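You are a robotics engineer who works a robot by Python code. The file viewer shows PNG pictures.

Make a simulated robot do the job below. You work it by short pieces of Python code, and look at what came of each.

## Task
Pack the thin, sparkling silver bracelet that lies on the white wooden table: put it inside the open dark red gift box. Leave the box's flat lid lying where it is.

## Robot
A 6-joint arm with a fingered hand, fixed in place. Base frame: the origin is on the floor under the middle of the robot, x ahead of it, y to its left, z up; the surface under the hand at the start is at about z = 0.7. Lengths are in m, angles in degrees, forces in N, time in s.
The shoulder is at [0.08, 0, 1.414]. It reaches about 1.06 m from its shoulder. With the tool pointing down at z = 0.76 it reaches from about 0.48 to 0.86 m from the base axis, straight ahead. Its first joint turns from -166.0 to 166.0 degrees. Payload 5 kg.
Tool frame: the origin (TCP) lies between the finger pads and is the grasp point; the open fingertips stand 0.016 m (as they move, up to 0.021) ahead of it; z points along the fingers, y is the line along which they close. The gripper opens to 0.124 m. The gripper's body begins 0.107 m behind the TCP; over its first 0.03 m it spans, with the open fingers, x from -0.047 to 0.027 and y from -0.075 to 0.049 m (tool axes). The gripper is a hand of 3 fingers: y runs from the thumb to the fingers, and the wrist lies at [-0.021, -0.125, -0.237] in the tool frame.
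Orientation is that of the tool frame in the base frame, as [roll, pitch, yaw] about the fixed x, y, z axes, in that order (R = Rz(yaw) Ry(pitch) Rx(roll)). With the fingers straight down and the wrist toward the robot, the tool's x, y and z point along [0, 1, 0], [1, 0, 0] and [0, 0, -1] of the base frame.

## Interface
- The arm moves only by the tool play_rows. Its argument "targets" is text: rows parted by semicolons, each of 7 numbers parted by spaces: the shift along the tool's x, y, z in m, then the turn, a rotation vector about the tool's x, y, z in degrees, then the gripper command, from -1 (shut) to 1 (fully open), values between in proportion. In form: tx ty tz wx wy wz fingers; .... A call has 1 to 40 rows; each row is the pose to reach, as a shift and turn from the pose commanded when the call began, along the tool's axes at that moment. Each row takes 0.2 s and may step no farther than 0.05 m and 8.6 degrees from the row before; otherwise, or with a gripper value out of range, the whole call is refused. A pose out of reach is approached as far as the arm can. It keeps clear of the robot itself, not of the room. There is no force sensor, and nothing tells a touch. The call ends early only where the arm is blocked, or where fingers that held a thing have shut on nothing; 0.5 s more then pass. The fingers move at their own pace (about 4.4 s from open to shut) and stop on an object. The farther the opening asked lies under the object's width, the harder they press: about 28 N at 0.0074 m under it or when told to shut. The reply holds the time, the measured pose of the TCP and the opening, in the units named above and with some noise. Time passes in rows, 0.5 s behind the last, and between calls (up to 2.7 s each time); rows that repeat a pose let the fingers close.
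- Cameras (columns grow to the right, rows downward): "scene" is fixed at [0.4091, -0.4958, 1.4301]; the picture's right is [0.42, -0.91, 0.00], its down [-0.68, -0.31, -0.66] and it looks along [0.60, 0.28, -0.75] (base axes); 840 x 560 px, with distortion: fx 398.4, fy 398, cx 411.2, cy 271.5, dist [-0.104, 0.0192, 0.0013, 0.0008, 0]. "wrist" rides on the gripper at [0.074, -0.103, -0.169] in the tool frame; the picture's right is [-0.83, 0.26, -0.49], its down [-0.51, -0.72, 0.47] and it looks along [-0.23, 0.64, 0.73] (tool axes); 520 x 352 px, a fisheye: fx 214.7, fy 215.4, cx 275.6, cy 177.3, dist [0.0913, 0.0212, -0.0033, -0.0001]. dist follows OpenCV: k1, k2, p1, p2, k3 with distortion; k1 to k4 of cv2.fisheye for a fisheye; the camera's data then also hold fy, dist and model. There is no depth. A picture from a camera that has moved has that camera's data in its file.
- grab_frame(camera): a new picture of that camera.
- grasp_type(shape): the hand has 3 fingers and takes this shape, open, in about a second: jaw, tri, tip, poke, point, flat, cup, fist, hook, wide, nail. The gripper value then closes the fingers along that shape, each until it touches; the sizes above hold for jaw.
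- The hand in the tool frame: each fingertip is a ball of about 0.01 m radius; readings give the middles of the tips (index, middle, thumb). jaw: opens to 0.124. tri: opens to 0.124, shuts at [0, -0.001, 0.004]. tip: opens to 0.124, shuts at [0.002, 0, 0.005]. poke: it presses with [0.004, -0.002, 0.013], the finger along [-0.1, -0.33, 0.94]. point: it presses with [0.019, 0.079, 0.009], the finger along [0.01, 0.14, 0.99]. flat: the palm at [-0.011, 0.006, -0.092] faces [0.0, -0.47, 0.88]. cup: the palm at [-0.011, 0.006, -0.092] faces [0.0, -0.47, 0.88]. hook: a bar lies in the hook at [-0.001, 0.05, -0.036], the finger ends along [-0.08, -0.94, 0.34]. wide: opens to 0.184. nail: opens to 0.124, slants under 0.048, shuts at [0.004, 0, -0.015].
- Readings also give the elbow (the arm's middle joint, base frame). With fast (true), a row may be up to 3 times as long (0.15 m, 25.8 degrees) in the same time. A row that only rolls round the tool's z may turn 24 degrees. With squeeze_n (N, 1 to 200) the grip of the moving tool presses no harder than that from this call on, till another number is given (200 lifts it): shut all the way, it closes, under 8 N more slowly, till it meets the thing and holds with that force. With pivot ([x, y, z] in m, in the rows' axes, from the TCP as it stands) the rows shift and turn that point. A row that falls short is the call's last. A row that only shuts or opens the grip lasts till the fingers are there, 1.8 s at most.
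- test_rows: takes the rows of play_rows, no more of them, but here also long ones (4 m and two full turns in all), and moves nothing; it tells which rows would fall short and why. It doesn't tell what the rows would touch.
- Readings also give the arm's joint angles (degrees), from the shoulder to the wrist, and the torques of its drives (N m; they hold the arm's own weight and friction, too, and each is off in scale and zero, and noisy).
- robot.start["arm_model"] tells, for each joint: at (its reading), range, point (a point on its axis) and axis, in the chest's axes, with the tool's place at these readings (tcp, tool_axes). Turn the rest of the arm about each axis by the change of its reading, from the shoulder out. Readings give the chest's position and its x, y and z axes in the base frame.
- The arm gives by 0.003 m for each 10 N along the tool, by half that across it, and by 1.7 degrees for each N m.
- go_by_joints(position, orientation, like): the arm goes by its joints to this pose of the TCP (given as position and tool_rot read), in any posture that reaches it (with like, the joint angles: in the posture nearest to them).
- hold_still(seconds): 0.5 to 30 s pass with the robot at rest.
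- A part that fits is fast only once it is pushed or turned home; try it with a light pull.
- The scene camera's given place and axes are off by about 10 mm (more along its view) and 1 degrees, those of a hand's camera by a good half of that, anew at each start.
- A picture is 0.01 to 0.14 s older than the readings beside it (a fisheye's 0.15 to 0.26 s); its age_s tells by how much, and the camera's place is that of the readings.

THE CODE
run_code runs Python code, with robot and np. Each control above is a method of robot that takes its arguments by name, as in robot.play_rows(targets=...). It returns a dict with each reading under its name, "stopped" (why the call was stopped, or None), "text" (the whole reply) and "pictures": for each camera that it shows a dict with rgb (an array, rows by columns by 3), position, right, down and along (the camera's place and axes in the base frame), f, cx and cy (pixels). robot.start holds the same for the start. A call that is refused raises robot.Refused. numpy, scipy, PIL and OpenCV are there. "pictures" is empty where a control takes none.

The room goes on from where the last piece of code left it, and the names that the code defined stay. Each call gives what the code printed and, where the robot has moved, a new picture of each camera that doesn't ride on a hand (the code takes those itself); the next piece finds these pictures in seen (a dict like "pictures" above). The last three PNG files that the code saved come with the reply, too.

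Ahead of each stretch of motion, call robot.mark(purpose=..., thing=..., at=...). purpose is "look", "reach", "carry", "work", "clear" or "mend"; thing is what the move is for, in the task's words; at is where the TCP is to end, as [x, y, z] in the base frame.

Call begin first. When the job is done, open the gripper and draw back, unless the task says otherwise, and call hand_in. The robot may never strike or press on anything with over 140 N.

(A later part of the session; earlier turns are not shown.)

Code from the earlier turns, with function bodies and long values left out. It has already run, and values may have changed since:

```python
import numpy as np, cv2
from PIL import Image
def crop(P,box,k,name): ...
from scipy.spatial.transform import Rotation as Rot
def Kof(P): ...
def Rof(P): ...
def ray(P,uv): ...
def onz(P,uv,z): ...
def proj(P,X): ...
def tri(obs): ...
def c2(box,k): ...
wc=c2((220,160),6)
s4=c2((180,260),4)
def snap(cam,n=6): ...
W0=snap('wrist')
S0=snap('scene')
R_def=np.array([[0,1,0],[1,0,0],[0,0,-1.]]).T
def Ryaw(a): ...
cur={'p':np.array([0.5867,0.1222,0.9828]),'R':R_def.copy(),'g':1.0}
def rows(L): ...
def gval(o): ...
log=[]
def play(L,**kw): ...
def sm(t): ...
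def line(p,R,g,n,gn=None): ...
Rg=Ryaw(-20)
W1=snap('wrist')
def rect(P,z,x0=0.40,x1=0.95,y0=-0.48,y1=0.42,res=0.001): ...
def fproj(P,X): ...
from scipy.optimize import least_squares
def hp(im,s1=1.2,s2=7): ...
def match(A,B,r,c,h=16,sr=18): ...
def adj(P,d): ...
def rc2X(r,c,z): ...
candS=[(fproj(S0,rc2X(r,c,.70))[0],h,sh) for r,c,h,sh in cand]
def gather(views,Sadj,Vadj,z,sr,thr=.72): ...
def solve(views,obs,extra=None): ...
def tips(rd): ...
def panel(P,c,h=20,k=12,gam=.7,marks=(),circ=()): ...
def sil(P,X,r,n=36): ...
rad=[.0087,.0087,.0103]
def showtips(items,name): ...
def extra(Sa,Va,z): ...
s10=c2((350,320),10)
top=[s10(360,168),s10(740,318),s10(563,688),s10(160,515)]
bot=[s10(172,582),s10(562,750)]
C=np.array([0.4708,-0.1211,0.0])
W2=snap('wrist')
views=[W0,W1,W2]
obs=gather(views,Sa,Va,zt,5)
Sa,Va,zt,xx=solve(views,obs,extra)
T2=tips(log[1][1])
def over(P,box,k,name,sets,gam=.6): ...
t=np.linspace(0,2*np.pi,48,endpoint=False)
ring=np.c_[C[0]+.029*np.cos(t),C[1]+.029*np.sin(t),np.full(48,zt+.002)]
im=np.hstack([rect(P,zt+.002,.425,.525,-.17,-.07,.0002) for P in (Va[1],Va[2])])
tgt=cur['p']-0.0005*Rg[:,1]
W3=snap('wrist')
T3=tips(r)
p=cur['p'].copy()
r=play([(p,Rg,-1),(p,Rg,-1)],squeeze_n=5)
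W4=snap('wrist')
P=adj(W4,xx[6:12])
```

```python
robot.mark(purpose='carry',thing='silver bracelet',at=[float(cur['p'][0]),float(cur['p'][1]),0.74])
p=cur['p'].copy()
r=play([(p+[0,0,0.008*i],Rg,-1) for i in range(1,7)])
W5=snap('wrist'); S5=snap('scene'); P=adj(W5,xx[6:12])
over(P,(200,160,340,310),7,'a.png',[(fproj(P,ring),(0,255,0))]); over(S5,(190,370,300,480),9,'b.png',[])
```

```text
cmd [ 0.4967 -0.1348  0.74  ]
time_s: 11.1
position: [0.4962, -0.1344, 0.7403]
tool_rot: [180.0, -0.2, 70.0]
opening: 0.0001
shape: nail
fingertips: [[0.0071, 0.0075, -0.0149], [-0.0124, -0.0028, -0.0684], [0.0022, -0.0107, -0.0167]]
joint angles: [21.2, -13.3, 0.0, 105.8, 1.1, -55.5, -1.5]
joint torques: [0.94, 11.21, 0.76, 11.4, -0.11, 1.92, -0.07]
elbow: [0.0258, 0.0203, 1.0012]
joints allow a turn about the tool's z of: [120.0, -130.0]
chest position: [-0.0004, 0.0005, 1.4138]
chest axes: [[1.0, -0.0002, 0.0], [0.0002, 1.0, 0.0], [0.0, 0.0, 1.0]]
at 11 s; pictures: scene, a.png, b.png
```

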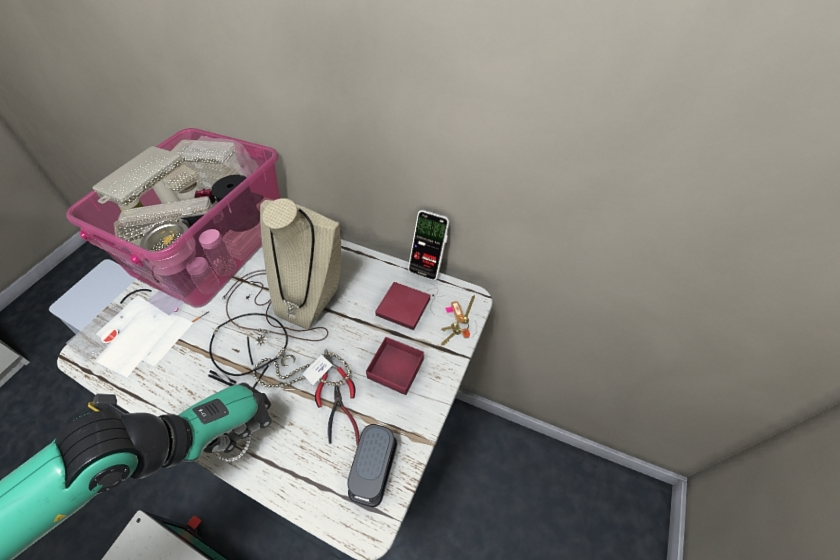

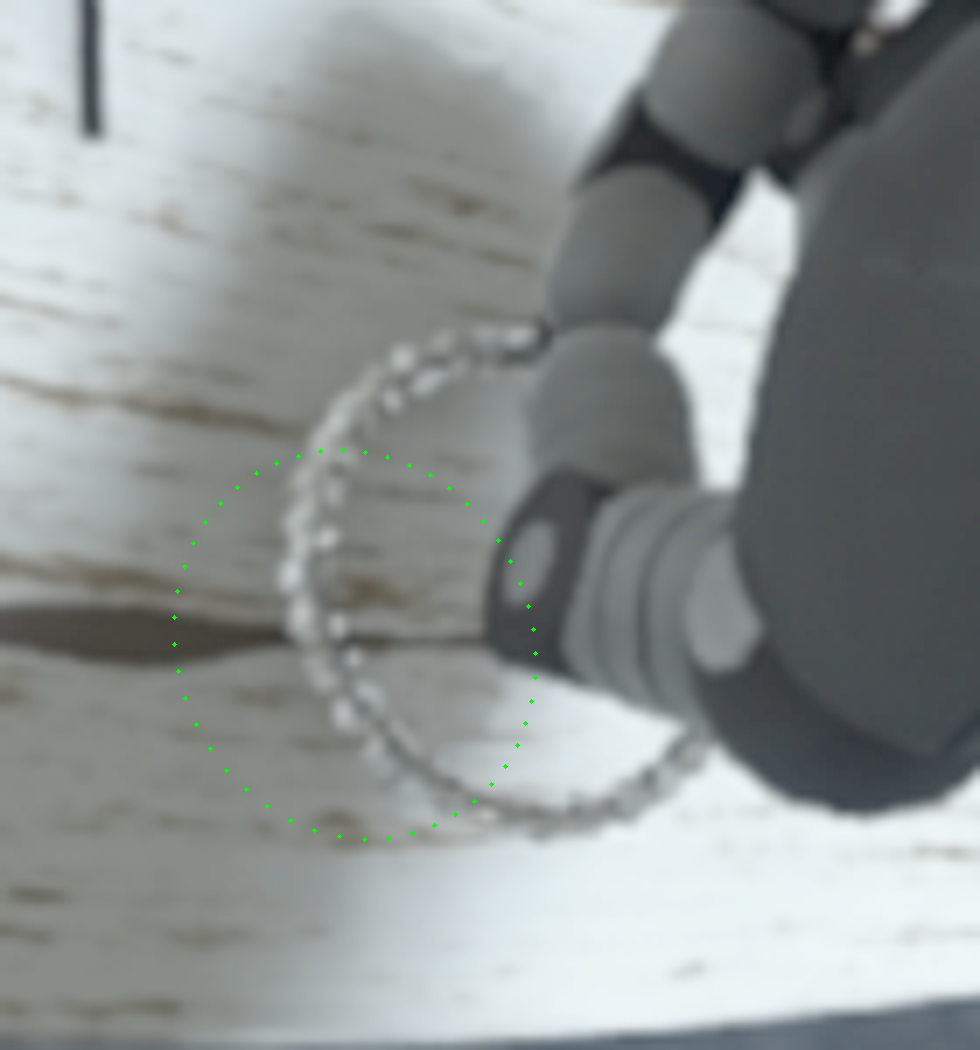

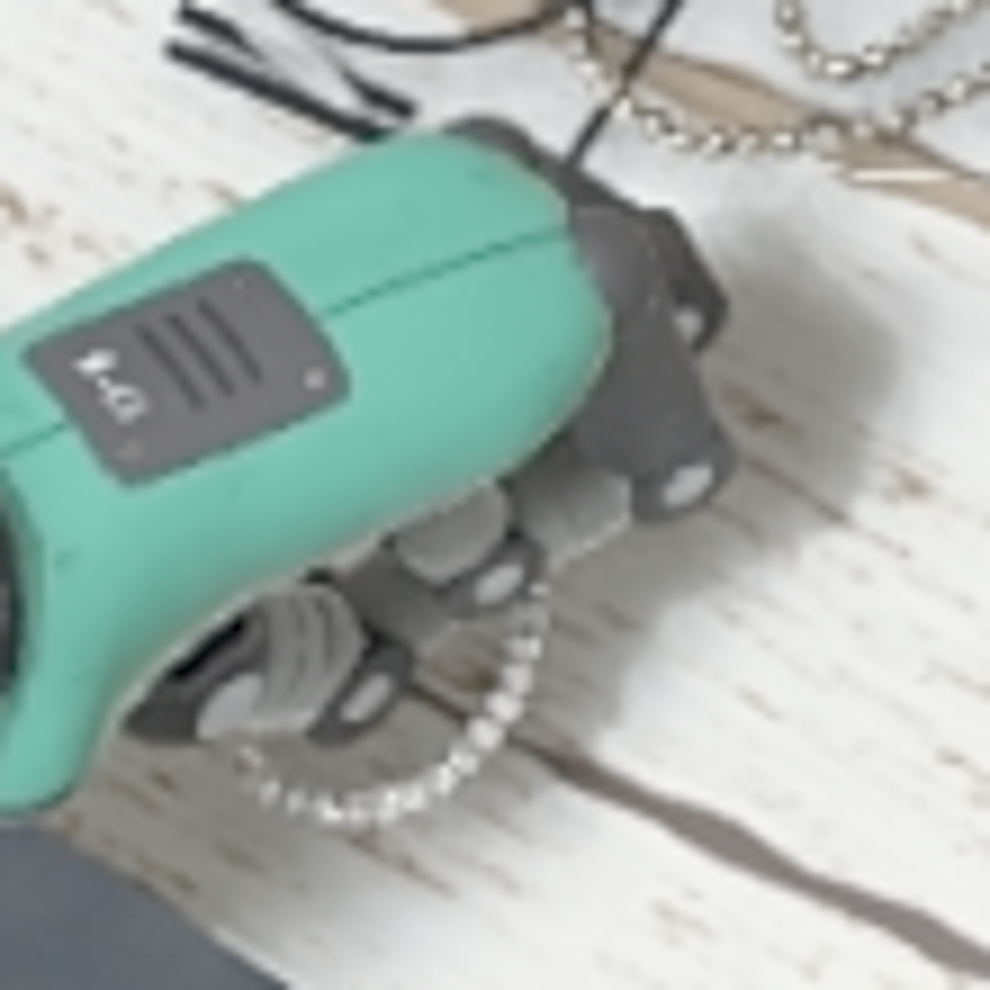

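```python
def fitring(items,c0):
    tt=np.linspace(0,2*np.pi,1440)
    def pts(x): return x[:3]+(Rot.from_rotvec([x[3],x[4],0]).as_matrix()@np.c_[.029*np.cos(tt),.029*np.sin(tt),0*tt].T).T
    def f(x):
        Q=pts(x);res=[]
        for P,uv in items:
            u=fproj(P,Q); cc=u.mean(0)
            for m in uv:
                k=np.linalg.norm(u-m,axis=1).argmin(); tg=u[(k+2)%1440]-u[k-2]; nn=np.array([tg[1],-tg[0]]);nn/=np.linalg.norm(nn)
                res.append((m-u[k])@nn)
        return np.array(res)
    s=least_squares(f,np.r_[c0,0,0],x_scale=[.001]*3+[.02]*2,diff_step=None); print('rms',np.sqrt(np.mean(s.fun**2)))
    return s.x[:3],Rot.from_rotvec([s.x[3],s.x[4],0]).apply([0,0,1]),pts(s.x)[::30]
a7=c2((200,160),7); b9=c2((190,370),9)
P5=adj(W5,xx[6:12])
c5,n5,q5=fitring([(P5,np.array([a7(*m) for m in [(520,343),(440,358),(370,400),(320,470),(305,560),(322,650),(375,738),(450,797),(545,823),(625,805),(690,758)]])),
 (Sa,np.array([b9(*m) for m in [(535,615),(520,680),(485,737),(440,780),(385,808),(320,808),(268,790)]]))],cur['p']-.029*Rg[:,1]+[0,0,.005])
print(c5,n5,'tool:',Rg.T@(c5-cur['p']),Rg.T@n5)
over(P5,(200,100,380,310),5,'a.png',[(fproj(P5,q5),(0,255,0))])
# index finger outline, in the tool's y-z plane
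def ontool(P,uv,x):
    d=Rg.T@ray(P,uv); o=Rg.T@(P['position']-cur['p']); return o+d*(x-o[0])/d[0]
print('idx PIP cap',ontool(Sa,b9(688,322),-0.002),'mid PIP cap',ontool(Sa,b9(688,485),-0.024),'mid DIP cap',ontool(Sa,b9(500,583),-0.023),'thumb IP', ontool(Sa,b9(367,697),-0.011),ontool(P5,a7(530,562),0.014))
print('idx DIP',ontool(P5,a7(662,180),0.008))
top3=onz(Sa,top,zt+.029); print(top3,top3.mean(0)); print(onz(Sa,bot,zt))
for h in (0.002,0.006): print(onz(Sa,[s10(372,235),s10(690,368)],zt+h))
print('stapler top',tri([(Sa,s4(785,665)),(Va[0],wc(975,945))]))
crop(S0,(250,185,360,340),6,'b.png')
```

```text
rms 0.9260612108139676
[ 0.4697 -0.1242  0.7419] [-0.0539  0.0862  0.9948] tool: [ 0.0007 -0.029  -0.0019] [ 0.0625 -0.0801 -0.9948]
idx PIP cap [-0.002   0.0513 -0.0328] mid PIP cap [-0.024   0.0338 -0.0235] mid DIP cap [-0.023  -0.001  -0.0386] thumb IP [-0.011  -0.0326 -0.0134] [ 0.014  -0.0415 -0.0302]
idx DIP [ 0.008   0.0194 -0.0227]
[[ 0.7768 -0.261   0.7239]
 [ 0.7777 -0.3445  0.7239]
 [ 0.6932 -0.3459  0.7239]
 [ 0.6924 -0.2613  0.7239]] [ 0.735  -0.3032  0.7239]
[[ 0.6921 -0.261   0.6949]
 [ 0.693  -0.3453  0.6949]]
[[ 0.7772 -0.2619  0.6969]
 [ 0.7767 -0.3344  0.6969]]
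[[ 0.7753 -0.2631  0.7009]
 [ 0.7748 -0.3352  0.7009]]
stapler top (array([ 0.598 , -0.3365,  0.7607]), [np.float64(7.961432043350434e-05), np.float64(7.961432043358583e-05)])
at 11 s; pictures: a.png, b.png
```

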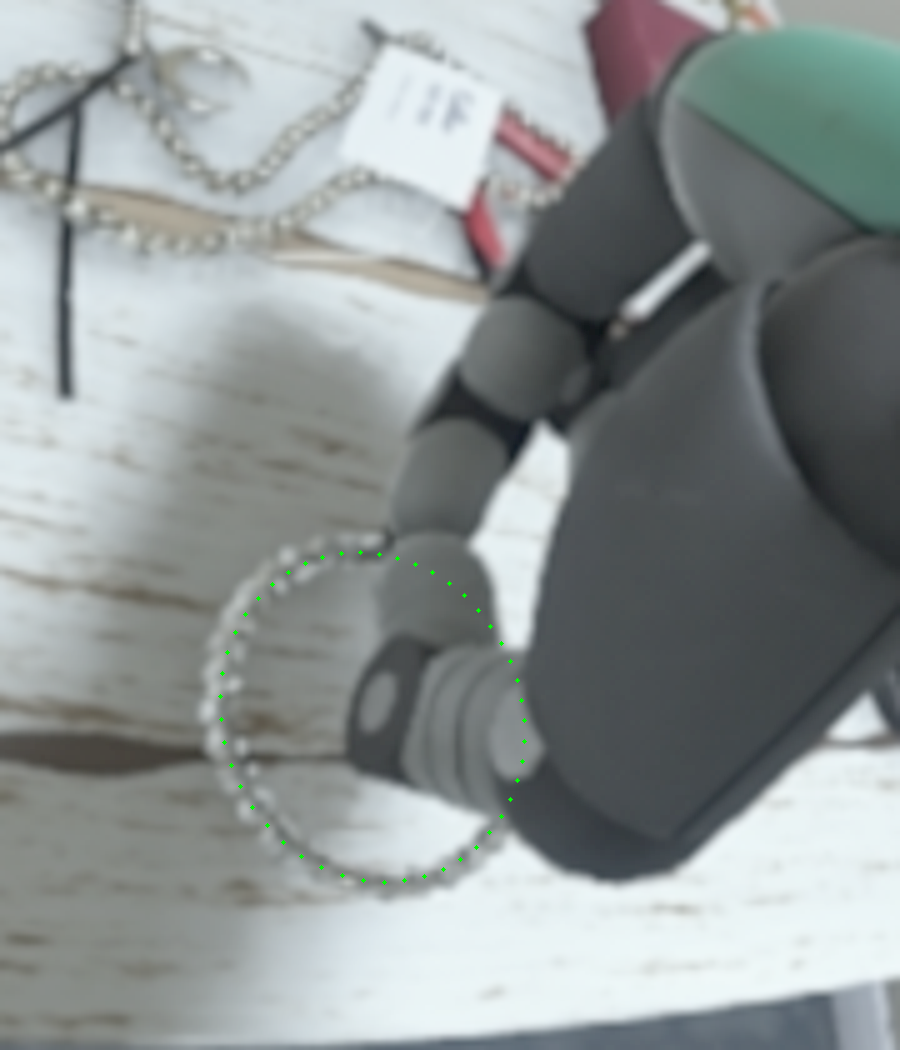

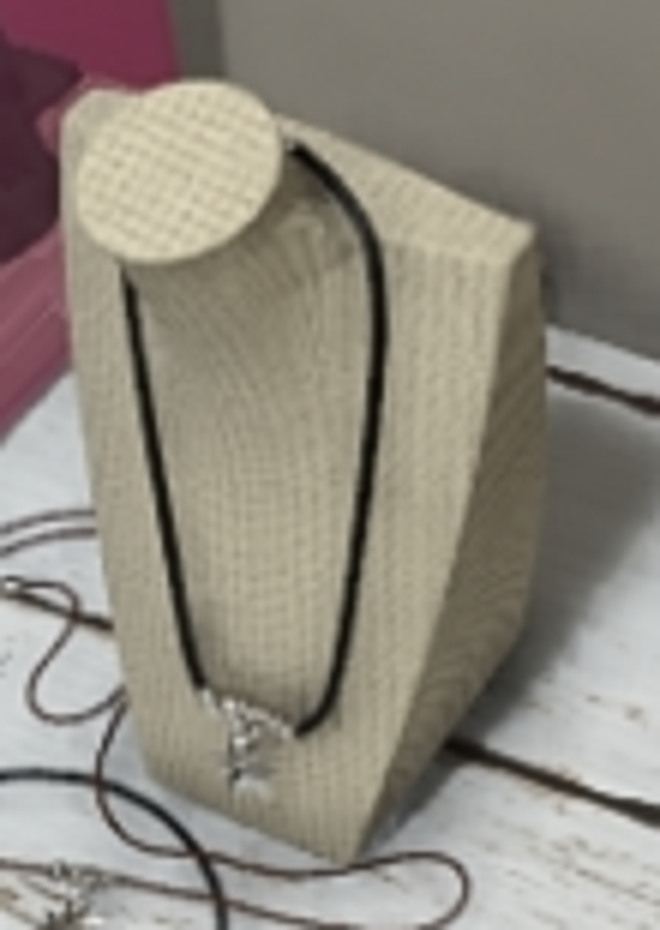

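```python
def ontool2(P,uv,x,p,R):
    d=R.T@ray(P,uv); o=R.T@(P['position']-p); return o+d*(x-o[0])/d[0]
p00=np.array([0.5866,0.1223,0.9822]); b6=c2((0,160),6)
for nm,uv,x in [('mid MCP',(650,215),-.016),('mid PIP',(878,274),-.026),('mid DIP',(943,373),-.025),('mid tip',(922,437),-.016),('idx PIP',(752,323),-.001),('idx DIP',(840,383),0),('th MCP',(392,548),-.013),('th IP',(452,700),-.012)]:
    print(nm,ontool2(Sa,b6(*uv),x,p00,R_def))
a5=c2((200,100),5)
for nm,uv in [('idx DIP',(473,412)),('idx PIP',(545,318)),('idx MCP',(680,165))]:
    for x in (.006,.009,.012): print(nm,ontool(P5,a5(*uv),x))
for x in (-.020,-.024,-.028,-.032): print('mid PIP',ontool(Sa,b9(688,485),x),'DIP',ontool(Sa,b9(500,583),x), 'idxPIP',ontool(Sa,b9(688,322),x+.022))
print(ontool(Sa,b9(445,525),-.0124), (fproj(Sa,tips(log[-1][1]))+.5-[190,370])*9)
```

```text
mid MCP [-0.016   0.0452 -0.0952]
mid PIP [-0.026   0.0821 -0.0499]
mid DIP [-0.025   0.0832 -0.0126]
mid tip [-0.016   0.0721  0.0057]
idx PIP [-0.001   0.0565 -0.0451]
idx DIP [ 0.      0.0675 -0.0132]
th MCP [-0.013  -0.0482 -0.0655]
th IP [-0.012  -0.0614 -0.0232]
idx DIP [ 0.006   0.0289 -0.0163]
idx DIP [ 0.009   0.0227 -0.023 ]
idx DIP [ 0.012   0.0165 -0.0297]
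idx PIP [ 0.006   0.0402 -0.0366]
idx PIP [ 0.009   0.0334 -0.0424]
idx PIP [ 0.012   0.0266 -0.0481]
idx MCP [ 0.006   0.0512 -0.0733]
idx MCP [ 0.009   0.0439 -0.0774]
idx MCP [ 0.012   0.0366 -0.0815]
mid PIP [-0.02    0.0336 -0.0156] DIP [-0.02   -0.0014 -0.0328] idxPIP [ 0.002   0.0514 -0.0255]
mid PIP [-0.024   0.0338 -0.0235] DIP [-0.024  -0.0008 -0.0405] idxPIP [-0.002   0.0513 -0.0328]
mid PIP [-0.028   0.034  -0.0315] DIP [-0.028  -0.0002 -0.0483] idxPIP [-0.006   0.0513 -0.0401]
mid PIP [-0.032   0.0342 -0.0394] DIP [-0.032   0.0004 -0.056 ] idxPIP [-0.01    0.0513 -0.0474]
[-0.0124 -0.002  -0.0491] [[494.0227 478.5235]
 [399.6366 492.8873]
 [422.0013 559.5309]]
at 11 s; pictures: none, as the robot has not moved
```

```python
from scipy.optimize import minimize
ZT=0.696; BC=np.array([0.7345,-0.3034]); BY=0.7
def seg(a,b,ra,rb,n=8):
    s=np.linspace(0,1,n)[:,None]; return np.c_[np.array(a)*(1-s)+np.array(b)*s, ra*(1-s)+rb*s]
def handm(o):
    h=o/2
    return np.vstack([seg((.006,.008+h,-.015),(.008,.025+h,-.022),.0095,.0105),seg((.008,.025+h,-.022),(.009,.051+h*.6,-.042),.0105,.012),seg((.009,.051+h*.6,-.042),(.01,.042,-.095),.012,.013),
     seg((-.013,-.003,-.066),(-.014,0,-.044),.009,.0105),seg((-.014,0,-.044),(-.016,.034,-.035),.0105,.012),seg((-.016,.034,-.035),(-.016,.045,-.095),.012,.013),
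     seg((.003,-.011-h,-.0165),(.002,-.038-h,-.026),.011,.0135),seg((.002,-.038-h,-.026),(0,-.054-h*.6,-.06),.0135,.016)])
tt=np.linspace(0,2*np.pi,48,endpoint=False)
def ringm(c,n):
    n=np.array(n)/np.linalg.norm(n);a=np.cross(n,[0,1,0]);a/=np.linalg.norm(a);b=np.cross(n,a)
    return np.c_[c+.0295*(np.outer(np.cos(tt),a)+np.outer(np.sin(tt),b)),np.full(48,.0025)]
RM=ringm(np.array([.002,-.029,-.003]),[.04,-.06,-1])
def wall(Q):
    q=(Q[:,:2]-BC)@Rot.from_euler('z',BY,degrees=True).as_matrix()[:2,:2]
    m=abs(q).max(1); out=np.linalg.norm(np.maximum(abs(q)-.0423,0),axis=1)
    dh=np.where(m>.0423,out,abs(m-.04115)-.00115); dz=Q[:,2]-(ZT+.029)
    return np.where(dz>0,np.hypot(np.maximum(dh,0),dz),dh)-Q[:,3]
def Rp(yaw,tilt,roll=0): return Ryaw(yaw)@Rot.from_euler('x',tilt,degrees=True).as_matrix()@Rot.from_euler('y',roll,degrees=True).as_matrix()
def tf(M,p,R): return np.c_[p+M[:,:3]@R.T,M[:,3]]
HM=np.vstack([handm(0),handm(.012)])
def best(yaw,tilt,roll=0,mg=.003):
    R=Rp(yaw,tilt,roll)
    con=lambda x:1000*np.r_[wall(tf(HM,x/1000,R))-mg,wall(tf(RM,x/1000,R)*[1,1,0,1])-mg,tf(RM,x/1000,R)[:,2]-.0025-ZT-.0025]
    x0=np.r_[BC-(R@RM[:,:3].mean(0))[:2],.76]*1000
    s=minimize(lambda x:x[2],x0,constraints={'type':'ineq','fun':con},method='SLSQP'); p=s.x/1000; Q=tf(RM,p,R)
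    return p,Q[:,2].min()-ZT-.005,Q[:,2].max()-ZT-.005,wall(tf(HM,p,R)).min(),wall(Q).min()
print(Rp(-45,-20))
for yaw in (-25,-35,-45,-55):
    for tilt in (0,-8,-12,-16,-20,-25): print(yaw,tilt,*[np.round(v,4) for v in best(yaw,tilt)])
```

```text
[[ 0.7071  0.6645  0.2418]
 [ 0.7071 -0.6645 -0.2418]
 [ 0.      0.342  -0.9397]]
-25 0 [ 0.7599 -0.3175  0.7225] 0.0224 0.0266 0.003 0.0081
-25 -8 [ 0.7546 -0.3176  0.7187] 0.0106 0.0225 0.003 0.003
-25 -12 [ 0.7541 -0.3175  0.7169] 0.0049 0.0207 0.003 0.003
-25 -16 [ 0.756  -0.3174  0.7166] 0.0006 0.0204 0.003 0.0056
-25 -20 [ 0.7593 -0.3172  0.7199] -0.0 0.0235 0.004 0.0087
-25 -25 [ 0.7594 -0.3168  0.7246] -0.0 0.0281 0.003 0.0089
-35 0 [ 0.7521 -0.3217  0.7203] 0.0202 0.0244 0.003 0.003
-35 -8 [ 0.7519 -0.3218  0.717 ] 0.009 0.0209 0.003 0.003
-35 -12 [ 0.7515 -0.3217  0.715 ] 0.003 0.0188 0.003 0.003
-35 -16 [ 0.7552 -0.3215  0.716 ] 0.0 0.0198 0.003 0.0073
-35 -20 [ 0.7565 -0.3213  0.7199] -0.0 0.0235 0.006 0.0091
-35 -25 [ 0.7559 -0.3208  0.7246] 0.0 0.0281 0.0044 0.0095
-45 0 [ 0.7486 -0.3254  0.7183] 0.0182 0.0224 0.003 0.003
-45 -8 [ 0.7485 -0.3255  0.7142] 0.0062 0.018 0.003 0.003
-45 -12 [ 0.7482 -0.3254  0.712 ] -0.0 0.0159 0.0032 0.003
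-45 -16 [ 0.7534 -0.3251  0.716 ] 0.0 0.0198 0.0044 0.0086
-45 -20 [ 0.7531 -0.3248  0.7199] -0.0 0.0235 0.0086 0.009
-45 -25 [ 0.7526 -0.3243  0.7246] 0.0 0.0281 0.0069 0.0094
-55 0 [ 0.7494 -0.3232  0.7183] 0.0182 0.0224 0.003 0.003
-55 -8 [ 0.7495 -0.3229  0.7138] 0.0058 0.0177 0.003 0.003
-55 -12 [ 0.7494 -0.3231  0.712 ] 0.0 0.0159 0.0033 0.0038
-55 -16 [ 0.7493 -0.3281  0.716 ] 0.0 0.0198 0.0047 0.0084
-55 -20 [ 0.7491 -0.3277  0.7199] -0.0 0.0235 0.0062 0.0086
-55 -25 [ 0.7487 -0.3271  0.7246] 0.0 0.0281 0.0046 0.0088
at 11 s; pictures: none, as the robot has not moved
```

```python
Rb=Rp(-47,-16); pb=np.array([0.7515,-0.3245,0.756])
n=16; L=line(pb,Rb,-1,n)
L=[(p+[0,0,0.04*np.sin(np.pi*(i+1)/n)],R,g) for i,(p,R,g) in enumerate(L)]
print('bust shoulder',onz(Sa,(335,226.7),.88))
tr=robot.test_rows(targets=rows(L+[(pb-[0,0,.048],Rb,-1)])); print(tr['text'])
if tr['text'].startswith('every row'):
    robot.mark(purpose='carry',thing='silver bracelet',at=[0.7515,-0.3245,0.713])
    r=play(L)
    W6=snap('wrist'); S6=snap('scene'); P6=adj(W6,xx[6:12])
    def boxpts(z,h=.0423):
        s=np.linspace(-h,h,12);q=np.vstack([np.c_[s,0*s+h],np.c_[s,0*s-h],np.c_[0*s+h,s],np.c_[0*s-h,s]])
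        return np.c_[BC+q@Rot.from_euler('z',BY,degrees=True).as_matrix()[:2,:2].T,np.full(len(q),z)]
    Q=tf(RM,cur['p'],cur['R'])[:,:3]
    over(P6,(160,140,360,340),5,'a.png',[(fproj(P6,Q),(0,255,0)),(fproj(P6,boxpts(ZT+.029)),(0,255,255))]); over(S6,(330,290,460,410),8,'b.png',[(fproj(Sa,Q),(0,255,0)),(fproj(Sa,boxpts(ZT+.029)),(0,255,255))])
```

```text
bust shoulder [ 0.8775 -0.106   0.88  ]
every row is in reach
fingertips at the last pose, as now bent (base frame): [[0.759, -0.323, 0.725], [0.727, -0.318, 0.773], [0.744, -0.313, 0.721]]
cmd [ 0.7515 -0.3245  0.756 ]
time_s: 14.6
position: [0.7508, -0.3245, 0.7555]
tool_rot: [163.9, -0.1, 43.2]
opening: 0.0001
shape: nail
fingertips: [[0.0071, 0.0075, -0.0149], [-0.0124, -0.0028, -0.0684], [0.0022, -0.0107, -0.0167]]
joint angles: [21.1, 25.0, 0.0, 54.7, -36.6, -35.3, 47.4]
joint torques: [0.93, 31.48, 1.04, 11.57, -0.82, 1.69, -0.01]
elbow: [0.2766, -0.0775, 1.0544]
joints allow a turn about the tool's z of: [40.0, -20.0]
chest position: [-0.0004, 0.0005, 1.4138]
chest axes: [[1.0, -0.0002, 0.0], [0.0002, 1.0, 0.0], [0.0, 0.0, 1.0]]
at 15 s; pictures: scene, a.png, b.png
```

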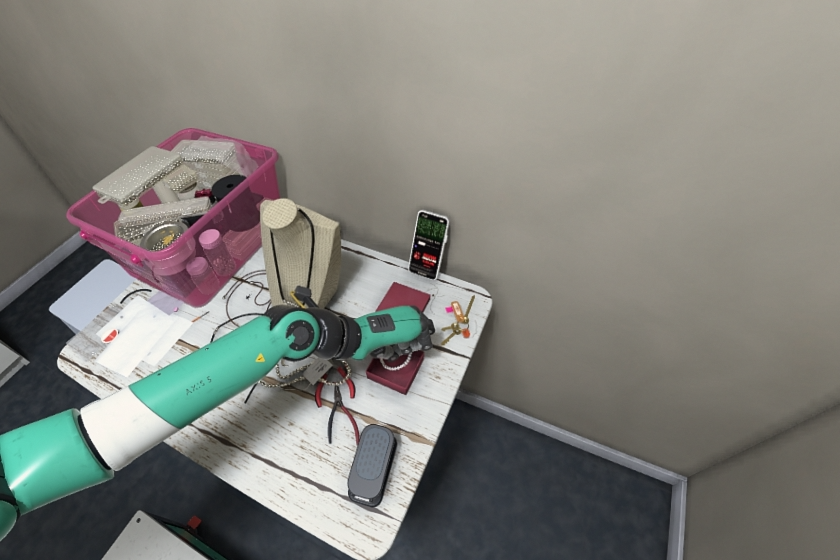

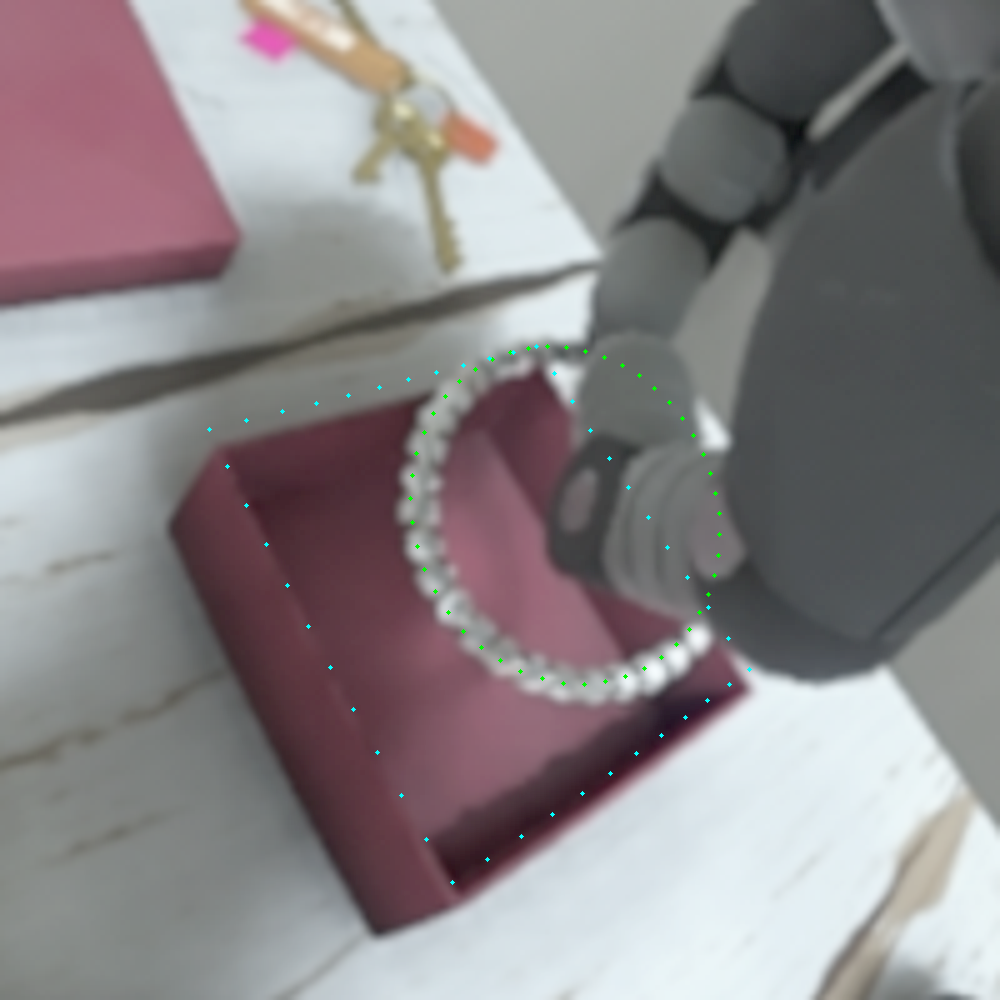

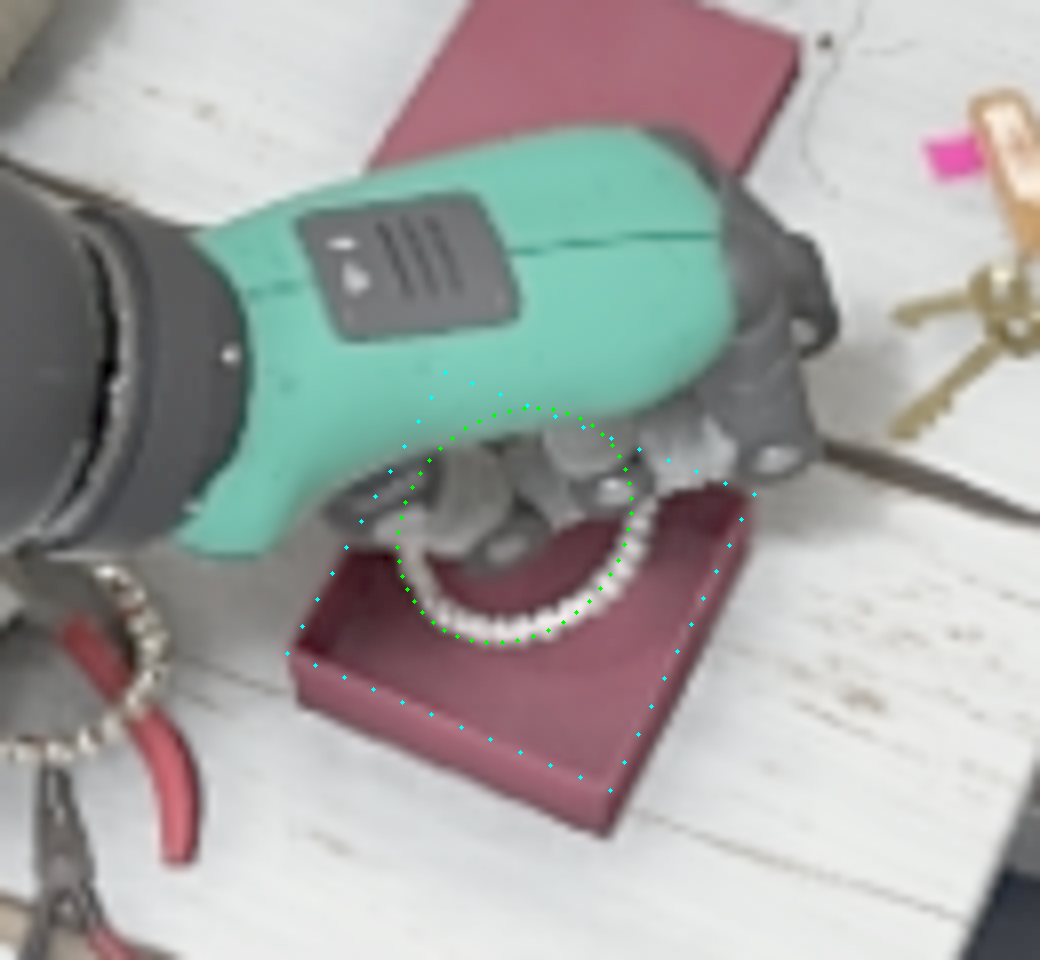

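```python
cand2=[(r,c,0,.0003) for r,c in [(128,640),(125,700),(122,760),(170,620),(200,640),(270,700),(275,740),(290,790),(318,700),(315,800),(160,570),(60,570),(100,560),(250,800)]]+[(100,793,.002,.001),(70,785,.002,.001)]
candS+=[(fproj(S0,rc2X(r,c,.70))[0],h,sh) for r,c,h,sh in cand2]
views=[W0,W1,W2,W6]; Va=Va[:3]+[P6]
obs=gather(views,Sa,Va,zt,8); Sa,Va,zt,xx=solve(views,obs,extra)
obs=gather(views,Sa,Va,zt,3); Sa,Va,zt,xx=solve(views,obs,extra); print(xx[13:].reshape(-1,6)); print(extra(Sa,Va,zt))
P6=Va[3]; w5=c2((160,140),5); s8=c2((330,290),8)
wt=[w5(218,447),w5(540,367),w5(752,688),w5(452,906)]
TT=[]
for a,b in zip(top,wt):
    X,e=tri([(Sa,a),(P6,b)]); TT.append(X); print(X,e[0])
print(np.mean(TT,0))
print(onz(P6,wt,zt+.029),onz(P6,[w5(168,528),w5(376,938),w5(483,430)],zt))
c6,n6,q6=fitring([(P6,np.array([w5(*m) for m in [(560,352),(510,362),(460,390),(428,440),(420,500),(430,570),(470,630),(520,672),(585,688),(650,678),(697,637)]])),
 (Sa,np.array([s8(*m) for m in [(643,515),(628,565),(595,600),(550,622),(500,632),(455,625),(420,590),(410,555)]]))],Q.mean(0))
print(c6,n6,'tool:',Rb.T@(c6-cur['p']),Rb.T@n6, q6[:,2].min(),q6[:,2].max())
```

```text
n [68, 56, 39, 5] med 0.08542939062780874
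[-0.0062 -0.0043  0.0157 -0.0259 -0.0008  0.0059 -0.0031  0.0059  0.0051
  0.0014  0.0044  0.0018  0.6959]
[0.0012 0.0013 0.0012 0.0012 0.0018 0.0014 0.0006 0.0005 0.0008 0.0012
 0.0016 0.0016 0.0009]
n [65, 54, 32, 5] med 0.07640946355530787
[-0.006  -0.0035  0.0165 -0.0253 -0.0017  0.0066 -0.003   0.0058  0.0049
  0.0014  0.0039  0.0022  0.6962]
[0.0013 0.0013 0.0014 0.0013 0.0021 0.0015 0.0006 0.0005 0.0008 0.0013
 0.0019 0.0017 0.0009]
[[-0.      0.0001  0.     -0.0001  0.0011 -0.    ]
 [-0.0002  0.0002  0.0005 -0.0007 -0.0014 -0.001 ]
 [ 0.0001  0.0002 -0.0015 -0.0002 -0.001   0.0003]
 [ 0.0001 -0.0008 -0.      0.0011  0.0014  0.0008]]
[ 0.6476 -0.5157 -1.8733  0.2286 -0.7616  0.8743  2.2078 -7.1815 -0.6093
 -0.4281  0.7474  0.7075]
[ 0.7738 -0.2609  0.7262] 4.725476403443794e-06
[ 0.7739 -0.3438  0.7255] 0.0006385955697832381
[ 0.6903 -0.3447  0.7252] 0.00033885391634881916
[ 0.6902 -0.2602  0.7248] 0.00030560578070891605
[ 0.732  -0.3024  0.7254]
[[ 0.7742 -0.2615  0.7252]
 [ 0.7734 -0.3438  0.7252]
 [ 0.69   -0.3445  0.7252]
 [ 0.6899 -0.2598  0.7252]] [[ 0.7731 -0.2606  0.6962]
 [ 0.6899 -0.2604  0.6962]
 [ 0.7739 -0.3461  0.6962]]
rms 0.5645792085833503
[ 0.7329 -0.3025  0.7522] [-0.1651  0.2723  0.9479] tool: [ 0.0014 -0.0287 -0.0043] [ 0.0649 -0.0384 -0.9971] 0.7429688408388075 0.7614374356407854
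at 15 s; pictures: none, as the robot has not moved
```

```python
BC=np.array([0.732,-0.3024]); BY=0.1
RM=ringm(np.array([.0014,-.0287,-.0043]),[.065,-.04,-1])
pl=np.array([0.7498,-0.3238,0.7125])
for o in (0,.010,.014): print(o,wall(tf(handm(o),pl,Rb)).min())
Q=tf(RM,pl,Rb); print(wall(Q).min(),Q[:,2].min(),Q[:,2].max())
r=play(line(pl,Rb,-1,8))
W7=snap('wrist'); S7=snap('scene'); P7=adj(W7,xx[6:12])
over(P7,(190,120,390,320),5,'a.png',[(fproj(P7,Q[:,:3]),(0,255,0)),(fproj(P7,boxpts(ZT+.029)),(0,255,255))]); over(S7,(330,290,460,410),8,'b.png',[(fproj(Sa,Q[:,:3]),(0,255,0)),(fproj(Sa,boxpts(ZT+.029)),(0,255,255))])
```

```text
0 0.0038557718857021393
0.01 0.002724945601101989
0.014 0.0022486592244117705
0.007666675072133738 0.6993082660593127 0.7181370003018611
cmd [ 0.7498 -0.3238  0.7125]
time_s: 16.6
position: [0.7503, -0.3251, 0.7136]
tool_rot: [163.7, -0.2, 43.2]
opening: 0.0001
shape: nail
fingertips: [[0.0071, 0.0075, -0.0149], [-0.0124, -0.0028, -0.0684], [0.0022, -0.0107, -0.0167]]
joint angles: [21.1, 28.1, 0.0, 42.7, -46.5, -28.4, 59.0]
joint torques: [1.71, 29.81, 0.47, 8.14, -0.66, 0.96, -0.07]
elbow: [0.297, -0.0806, 1.0642]
joints allow a turn about the tool's z of: [30.0, -10.0]
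chest position: [-0.0005, 0.0005, 1.4138]
chest axes: [[1.0, -0.0002, 0.0001], [0.0002, 1.0, 0.0], [-0.0001, 0.0, 1.0]]
at 17 s; pictures: scene, a.png, b.png
```

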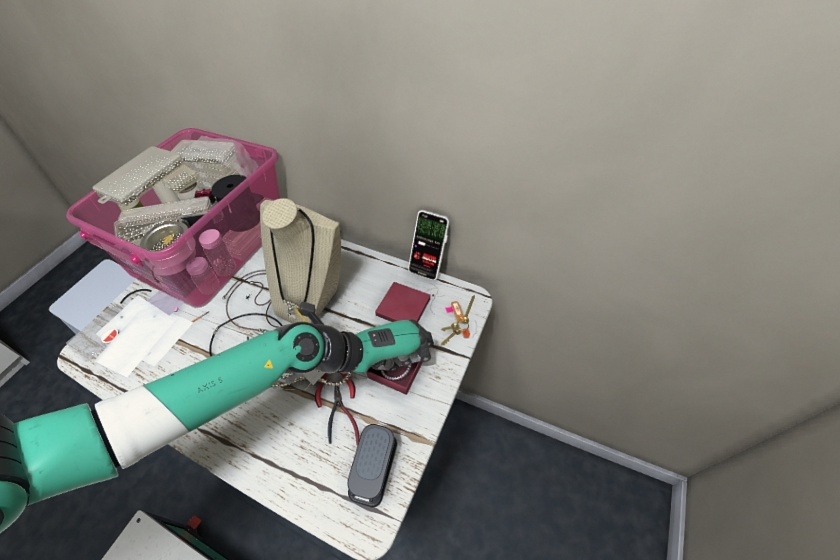

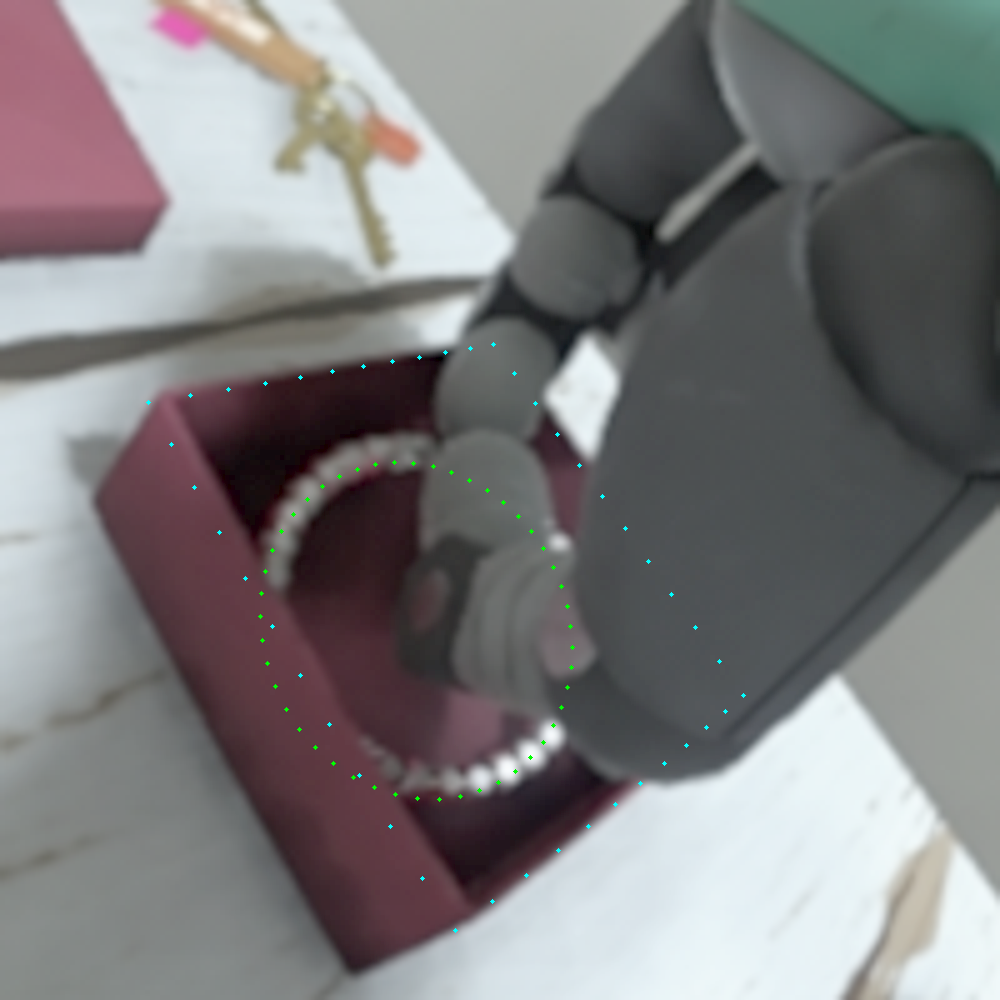

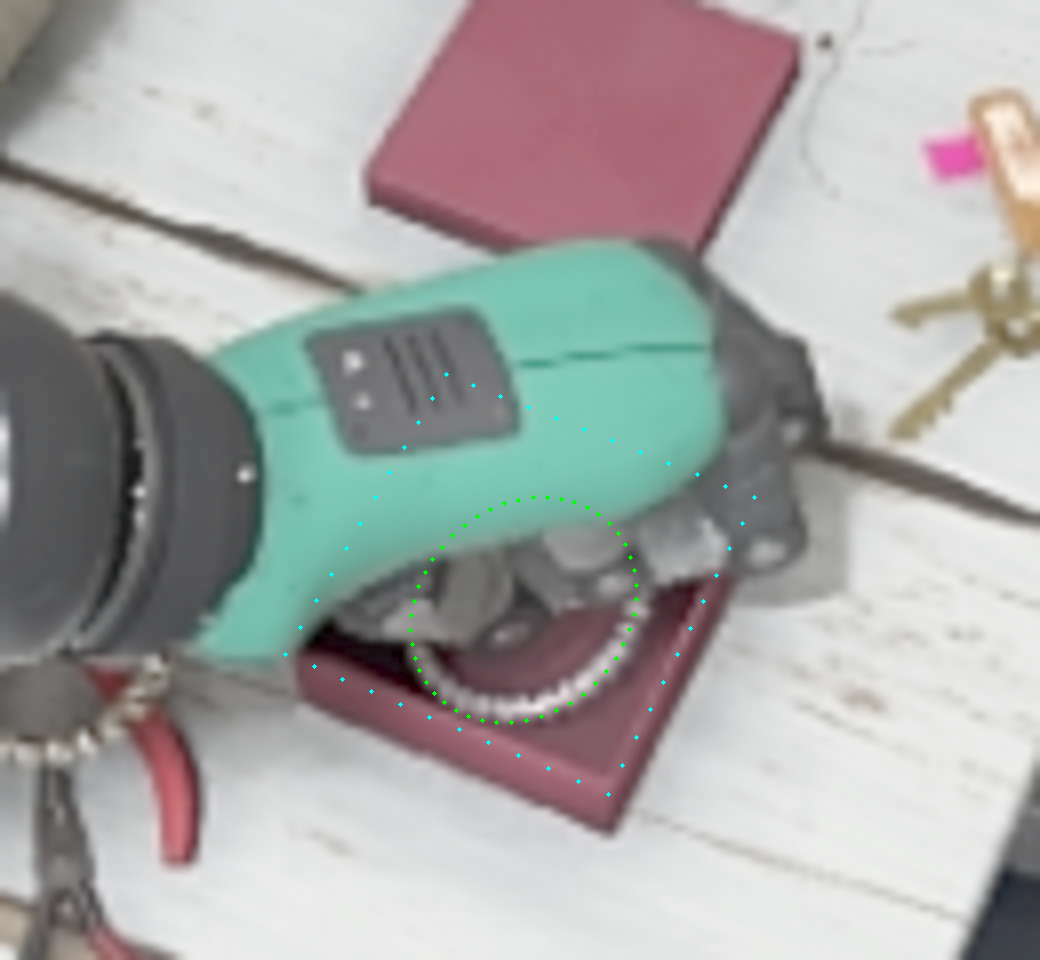

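```python
u=Ryaw(-47)[:,1]
p1=cur['p']-0.002*u+[0,0,0.002]
robot.mark(purpose='clear',thing='silver bracelet',at=[float(v) for v in p1])
r=play(line(p1,Rb,gval(0.014),4))
W8=snap('wrist'); S8=snap('scene'); P8=adj(W8,xx[6:12])
over(P8,(190,120,390,320),5,'a.png',[(fproj(P8,boxpts(ZT+.029)),(0,255,255))]); over(S8,(330,290,460,410),8,'b.png',[(fproj(Sa,boxpts(ZT+.029)),(0,255,255))])
```

```text
cmd [ 0.7484 -0.3223  0.7145]
time_s: 18.5
position: [0.7482, -0.3237, 0.7129]
tool_rot: [164.0, -0.2, 43.2]
opening: 0.0137
shape: nail
fingertips: [[0.005, 0.0161, -0.0138], [-0.0131, -0.0038, -0.0575], [0.0027, -0.0178, -0.0157]]
joint angles: [21.0, 27.7, 0.0, 43.4, -45.8, -28.9, 58.3]
joint torques: [1.82, 32.65, 1.16, 10.76, -0.67, 1.33, -0.08]
elbow: [0.2905, -0.0788, 1.0653]
joints allow a turn about the tool's z of: [30.0, -10.0]
chest position: [-0.0004, 0.0005, 1.4138]
chest axes: [[1.0, -0.0002, 0.0], [0.0002, 1.0, 0.0], [0.0, 0.0, 1.0]]
at 19 s; pictures: scene, a.png, b.png
```

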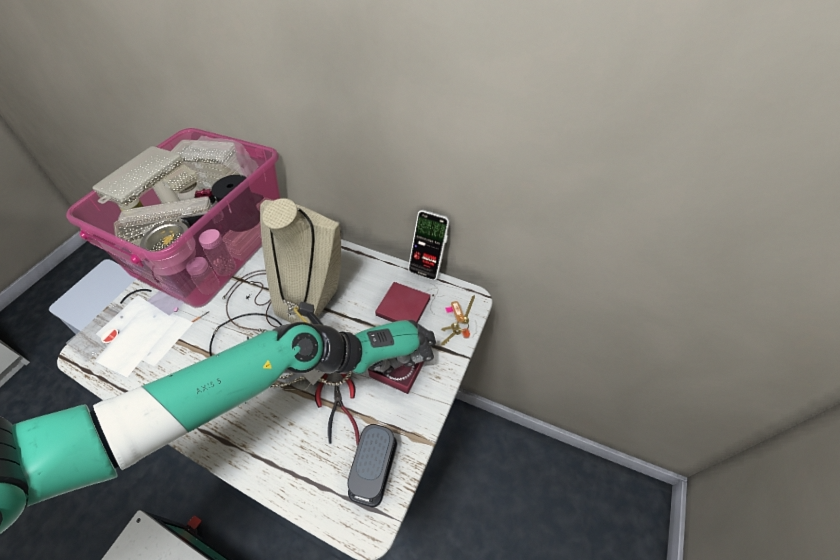

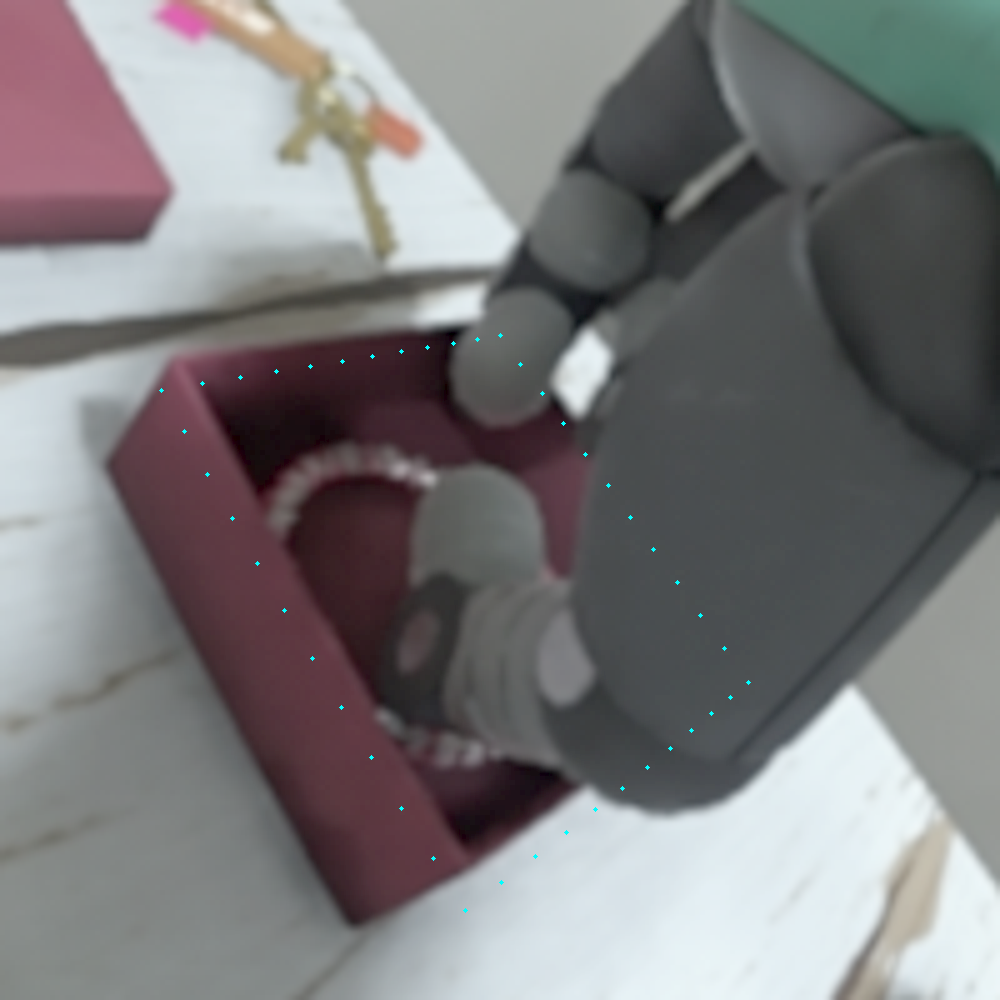

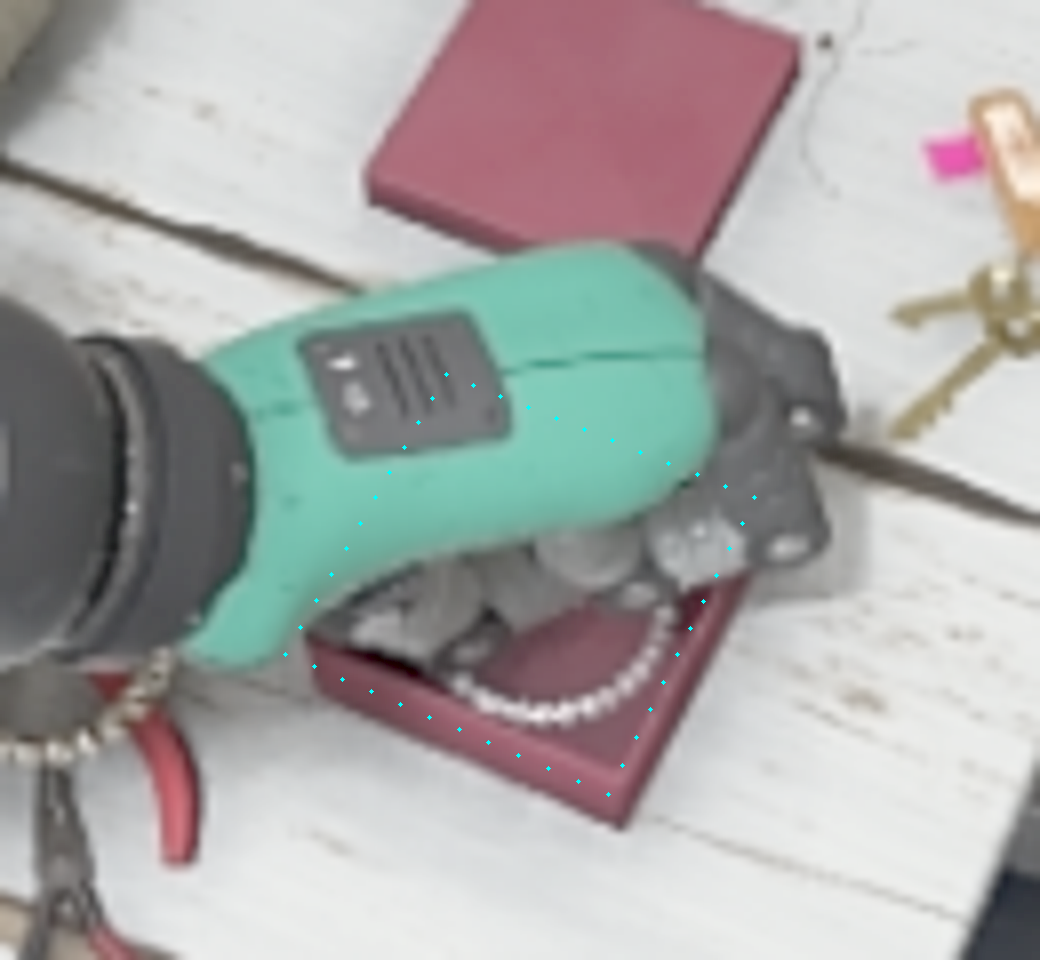

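```python
p0=cur['p'].copy(); pe=np.array([0.66,-0.255,0.88]); Re=Rp(-35,-8)
rv=Rot.from_matrix(Rb.T@Re).as_rotvec(); n=22; L=[]
for i in range(1,n+1):
    sz=sm(min(1,i/14)); s=sm(max(0,(i-4)/(n-4))); g=cur['g']+(1-cur['g'])*max(0,(i-4)/(n-4))
    L.append((np.r_[p0[:2]+(pe-p0)[:2]*s,p0[2]+(pe-p0)[2]*sz],Rb@Rot.from_rotvec(rv*s).as_matrix(),min(1,g)))
print(robot.test_rows(targets=rows(L))['text'])
robot.mark(purpose='clear',thing='silver bracelet',at=[float(v) for v in pe])
r=play(L)
W9=snap('wrist'); S9=snap('scene')
over(S9,(340,270,480,410),7,'a.png',[(fproj(Sa,boxpts(ZT+.029)),(0,255,255))],gam=.8); crop(W9,(0,0,520,352),2,'b.png')
Image.fromarray(np.hstack([S0['rgb'][180:520,180:500],S9['rgb'][180:520,180:500]])).resize((1280,680),Image.BICUBIC).save('c.png')
```

```text
every row is in reach
fingertips at the last pose, as now bent (base frame): [[0.675, -0.26, 0.896], [0.643, -0.259, 0.936], [0.645, -0.241, 0.893]]
cmd [ 0.66  -0.255  0.88 ]
time_s: 23.4
position: [0.6603, -0.2562, 0.8803]
tool_rot: [172.0, 0.0, 54.8]
opening: 0.1127
shape: nail
fingertips: [[0.0001, 0.0713, 0.0027], [-0.0131, -0.0038, -0.0575], [0.0, -0.0729, 0.0017]]
joint angles: [22.6, 10.7, 0.0, 98.7, -9.7, -65.3, 13.1]
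joint torques: [1.81, 24.56, 0.66, 11.11, -0.35, 2.02, 0.0]
elbow: [0.1867, -0.0468, 1.0129]
joints allow a turn about the tool's z of: [120.0, -180.0]
chest position: [-0.0004, 0.0005, 1.4138]
chest axes: [[1.0, -0.0002, 0.0], [0.0002, 1.0, 0.0], [0.0, 0.0, 1.0]]
at 24 s; pictures: scene, a.png, b.png, c.png
```

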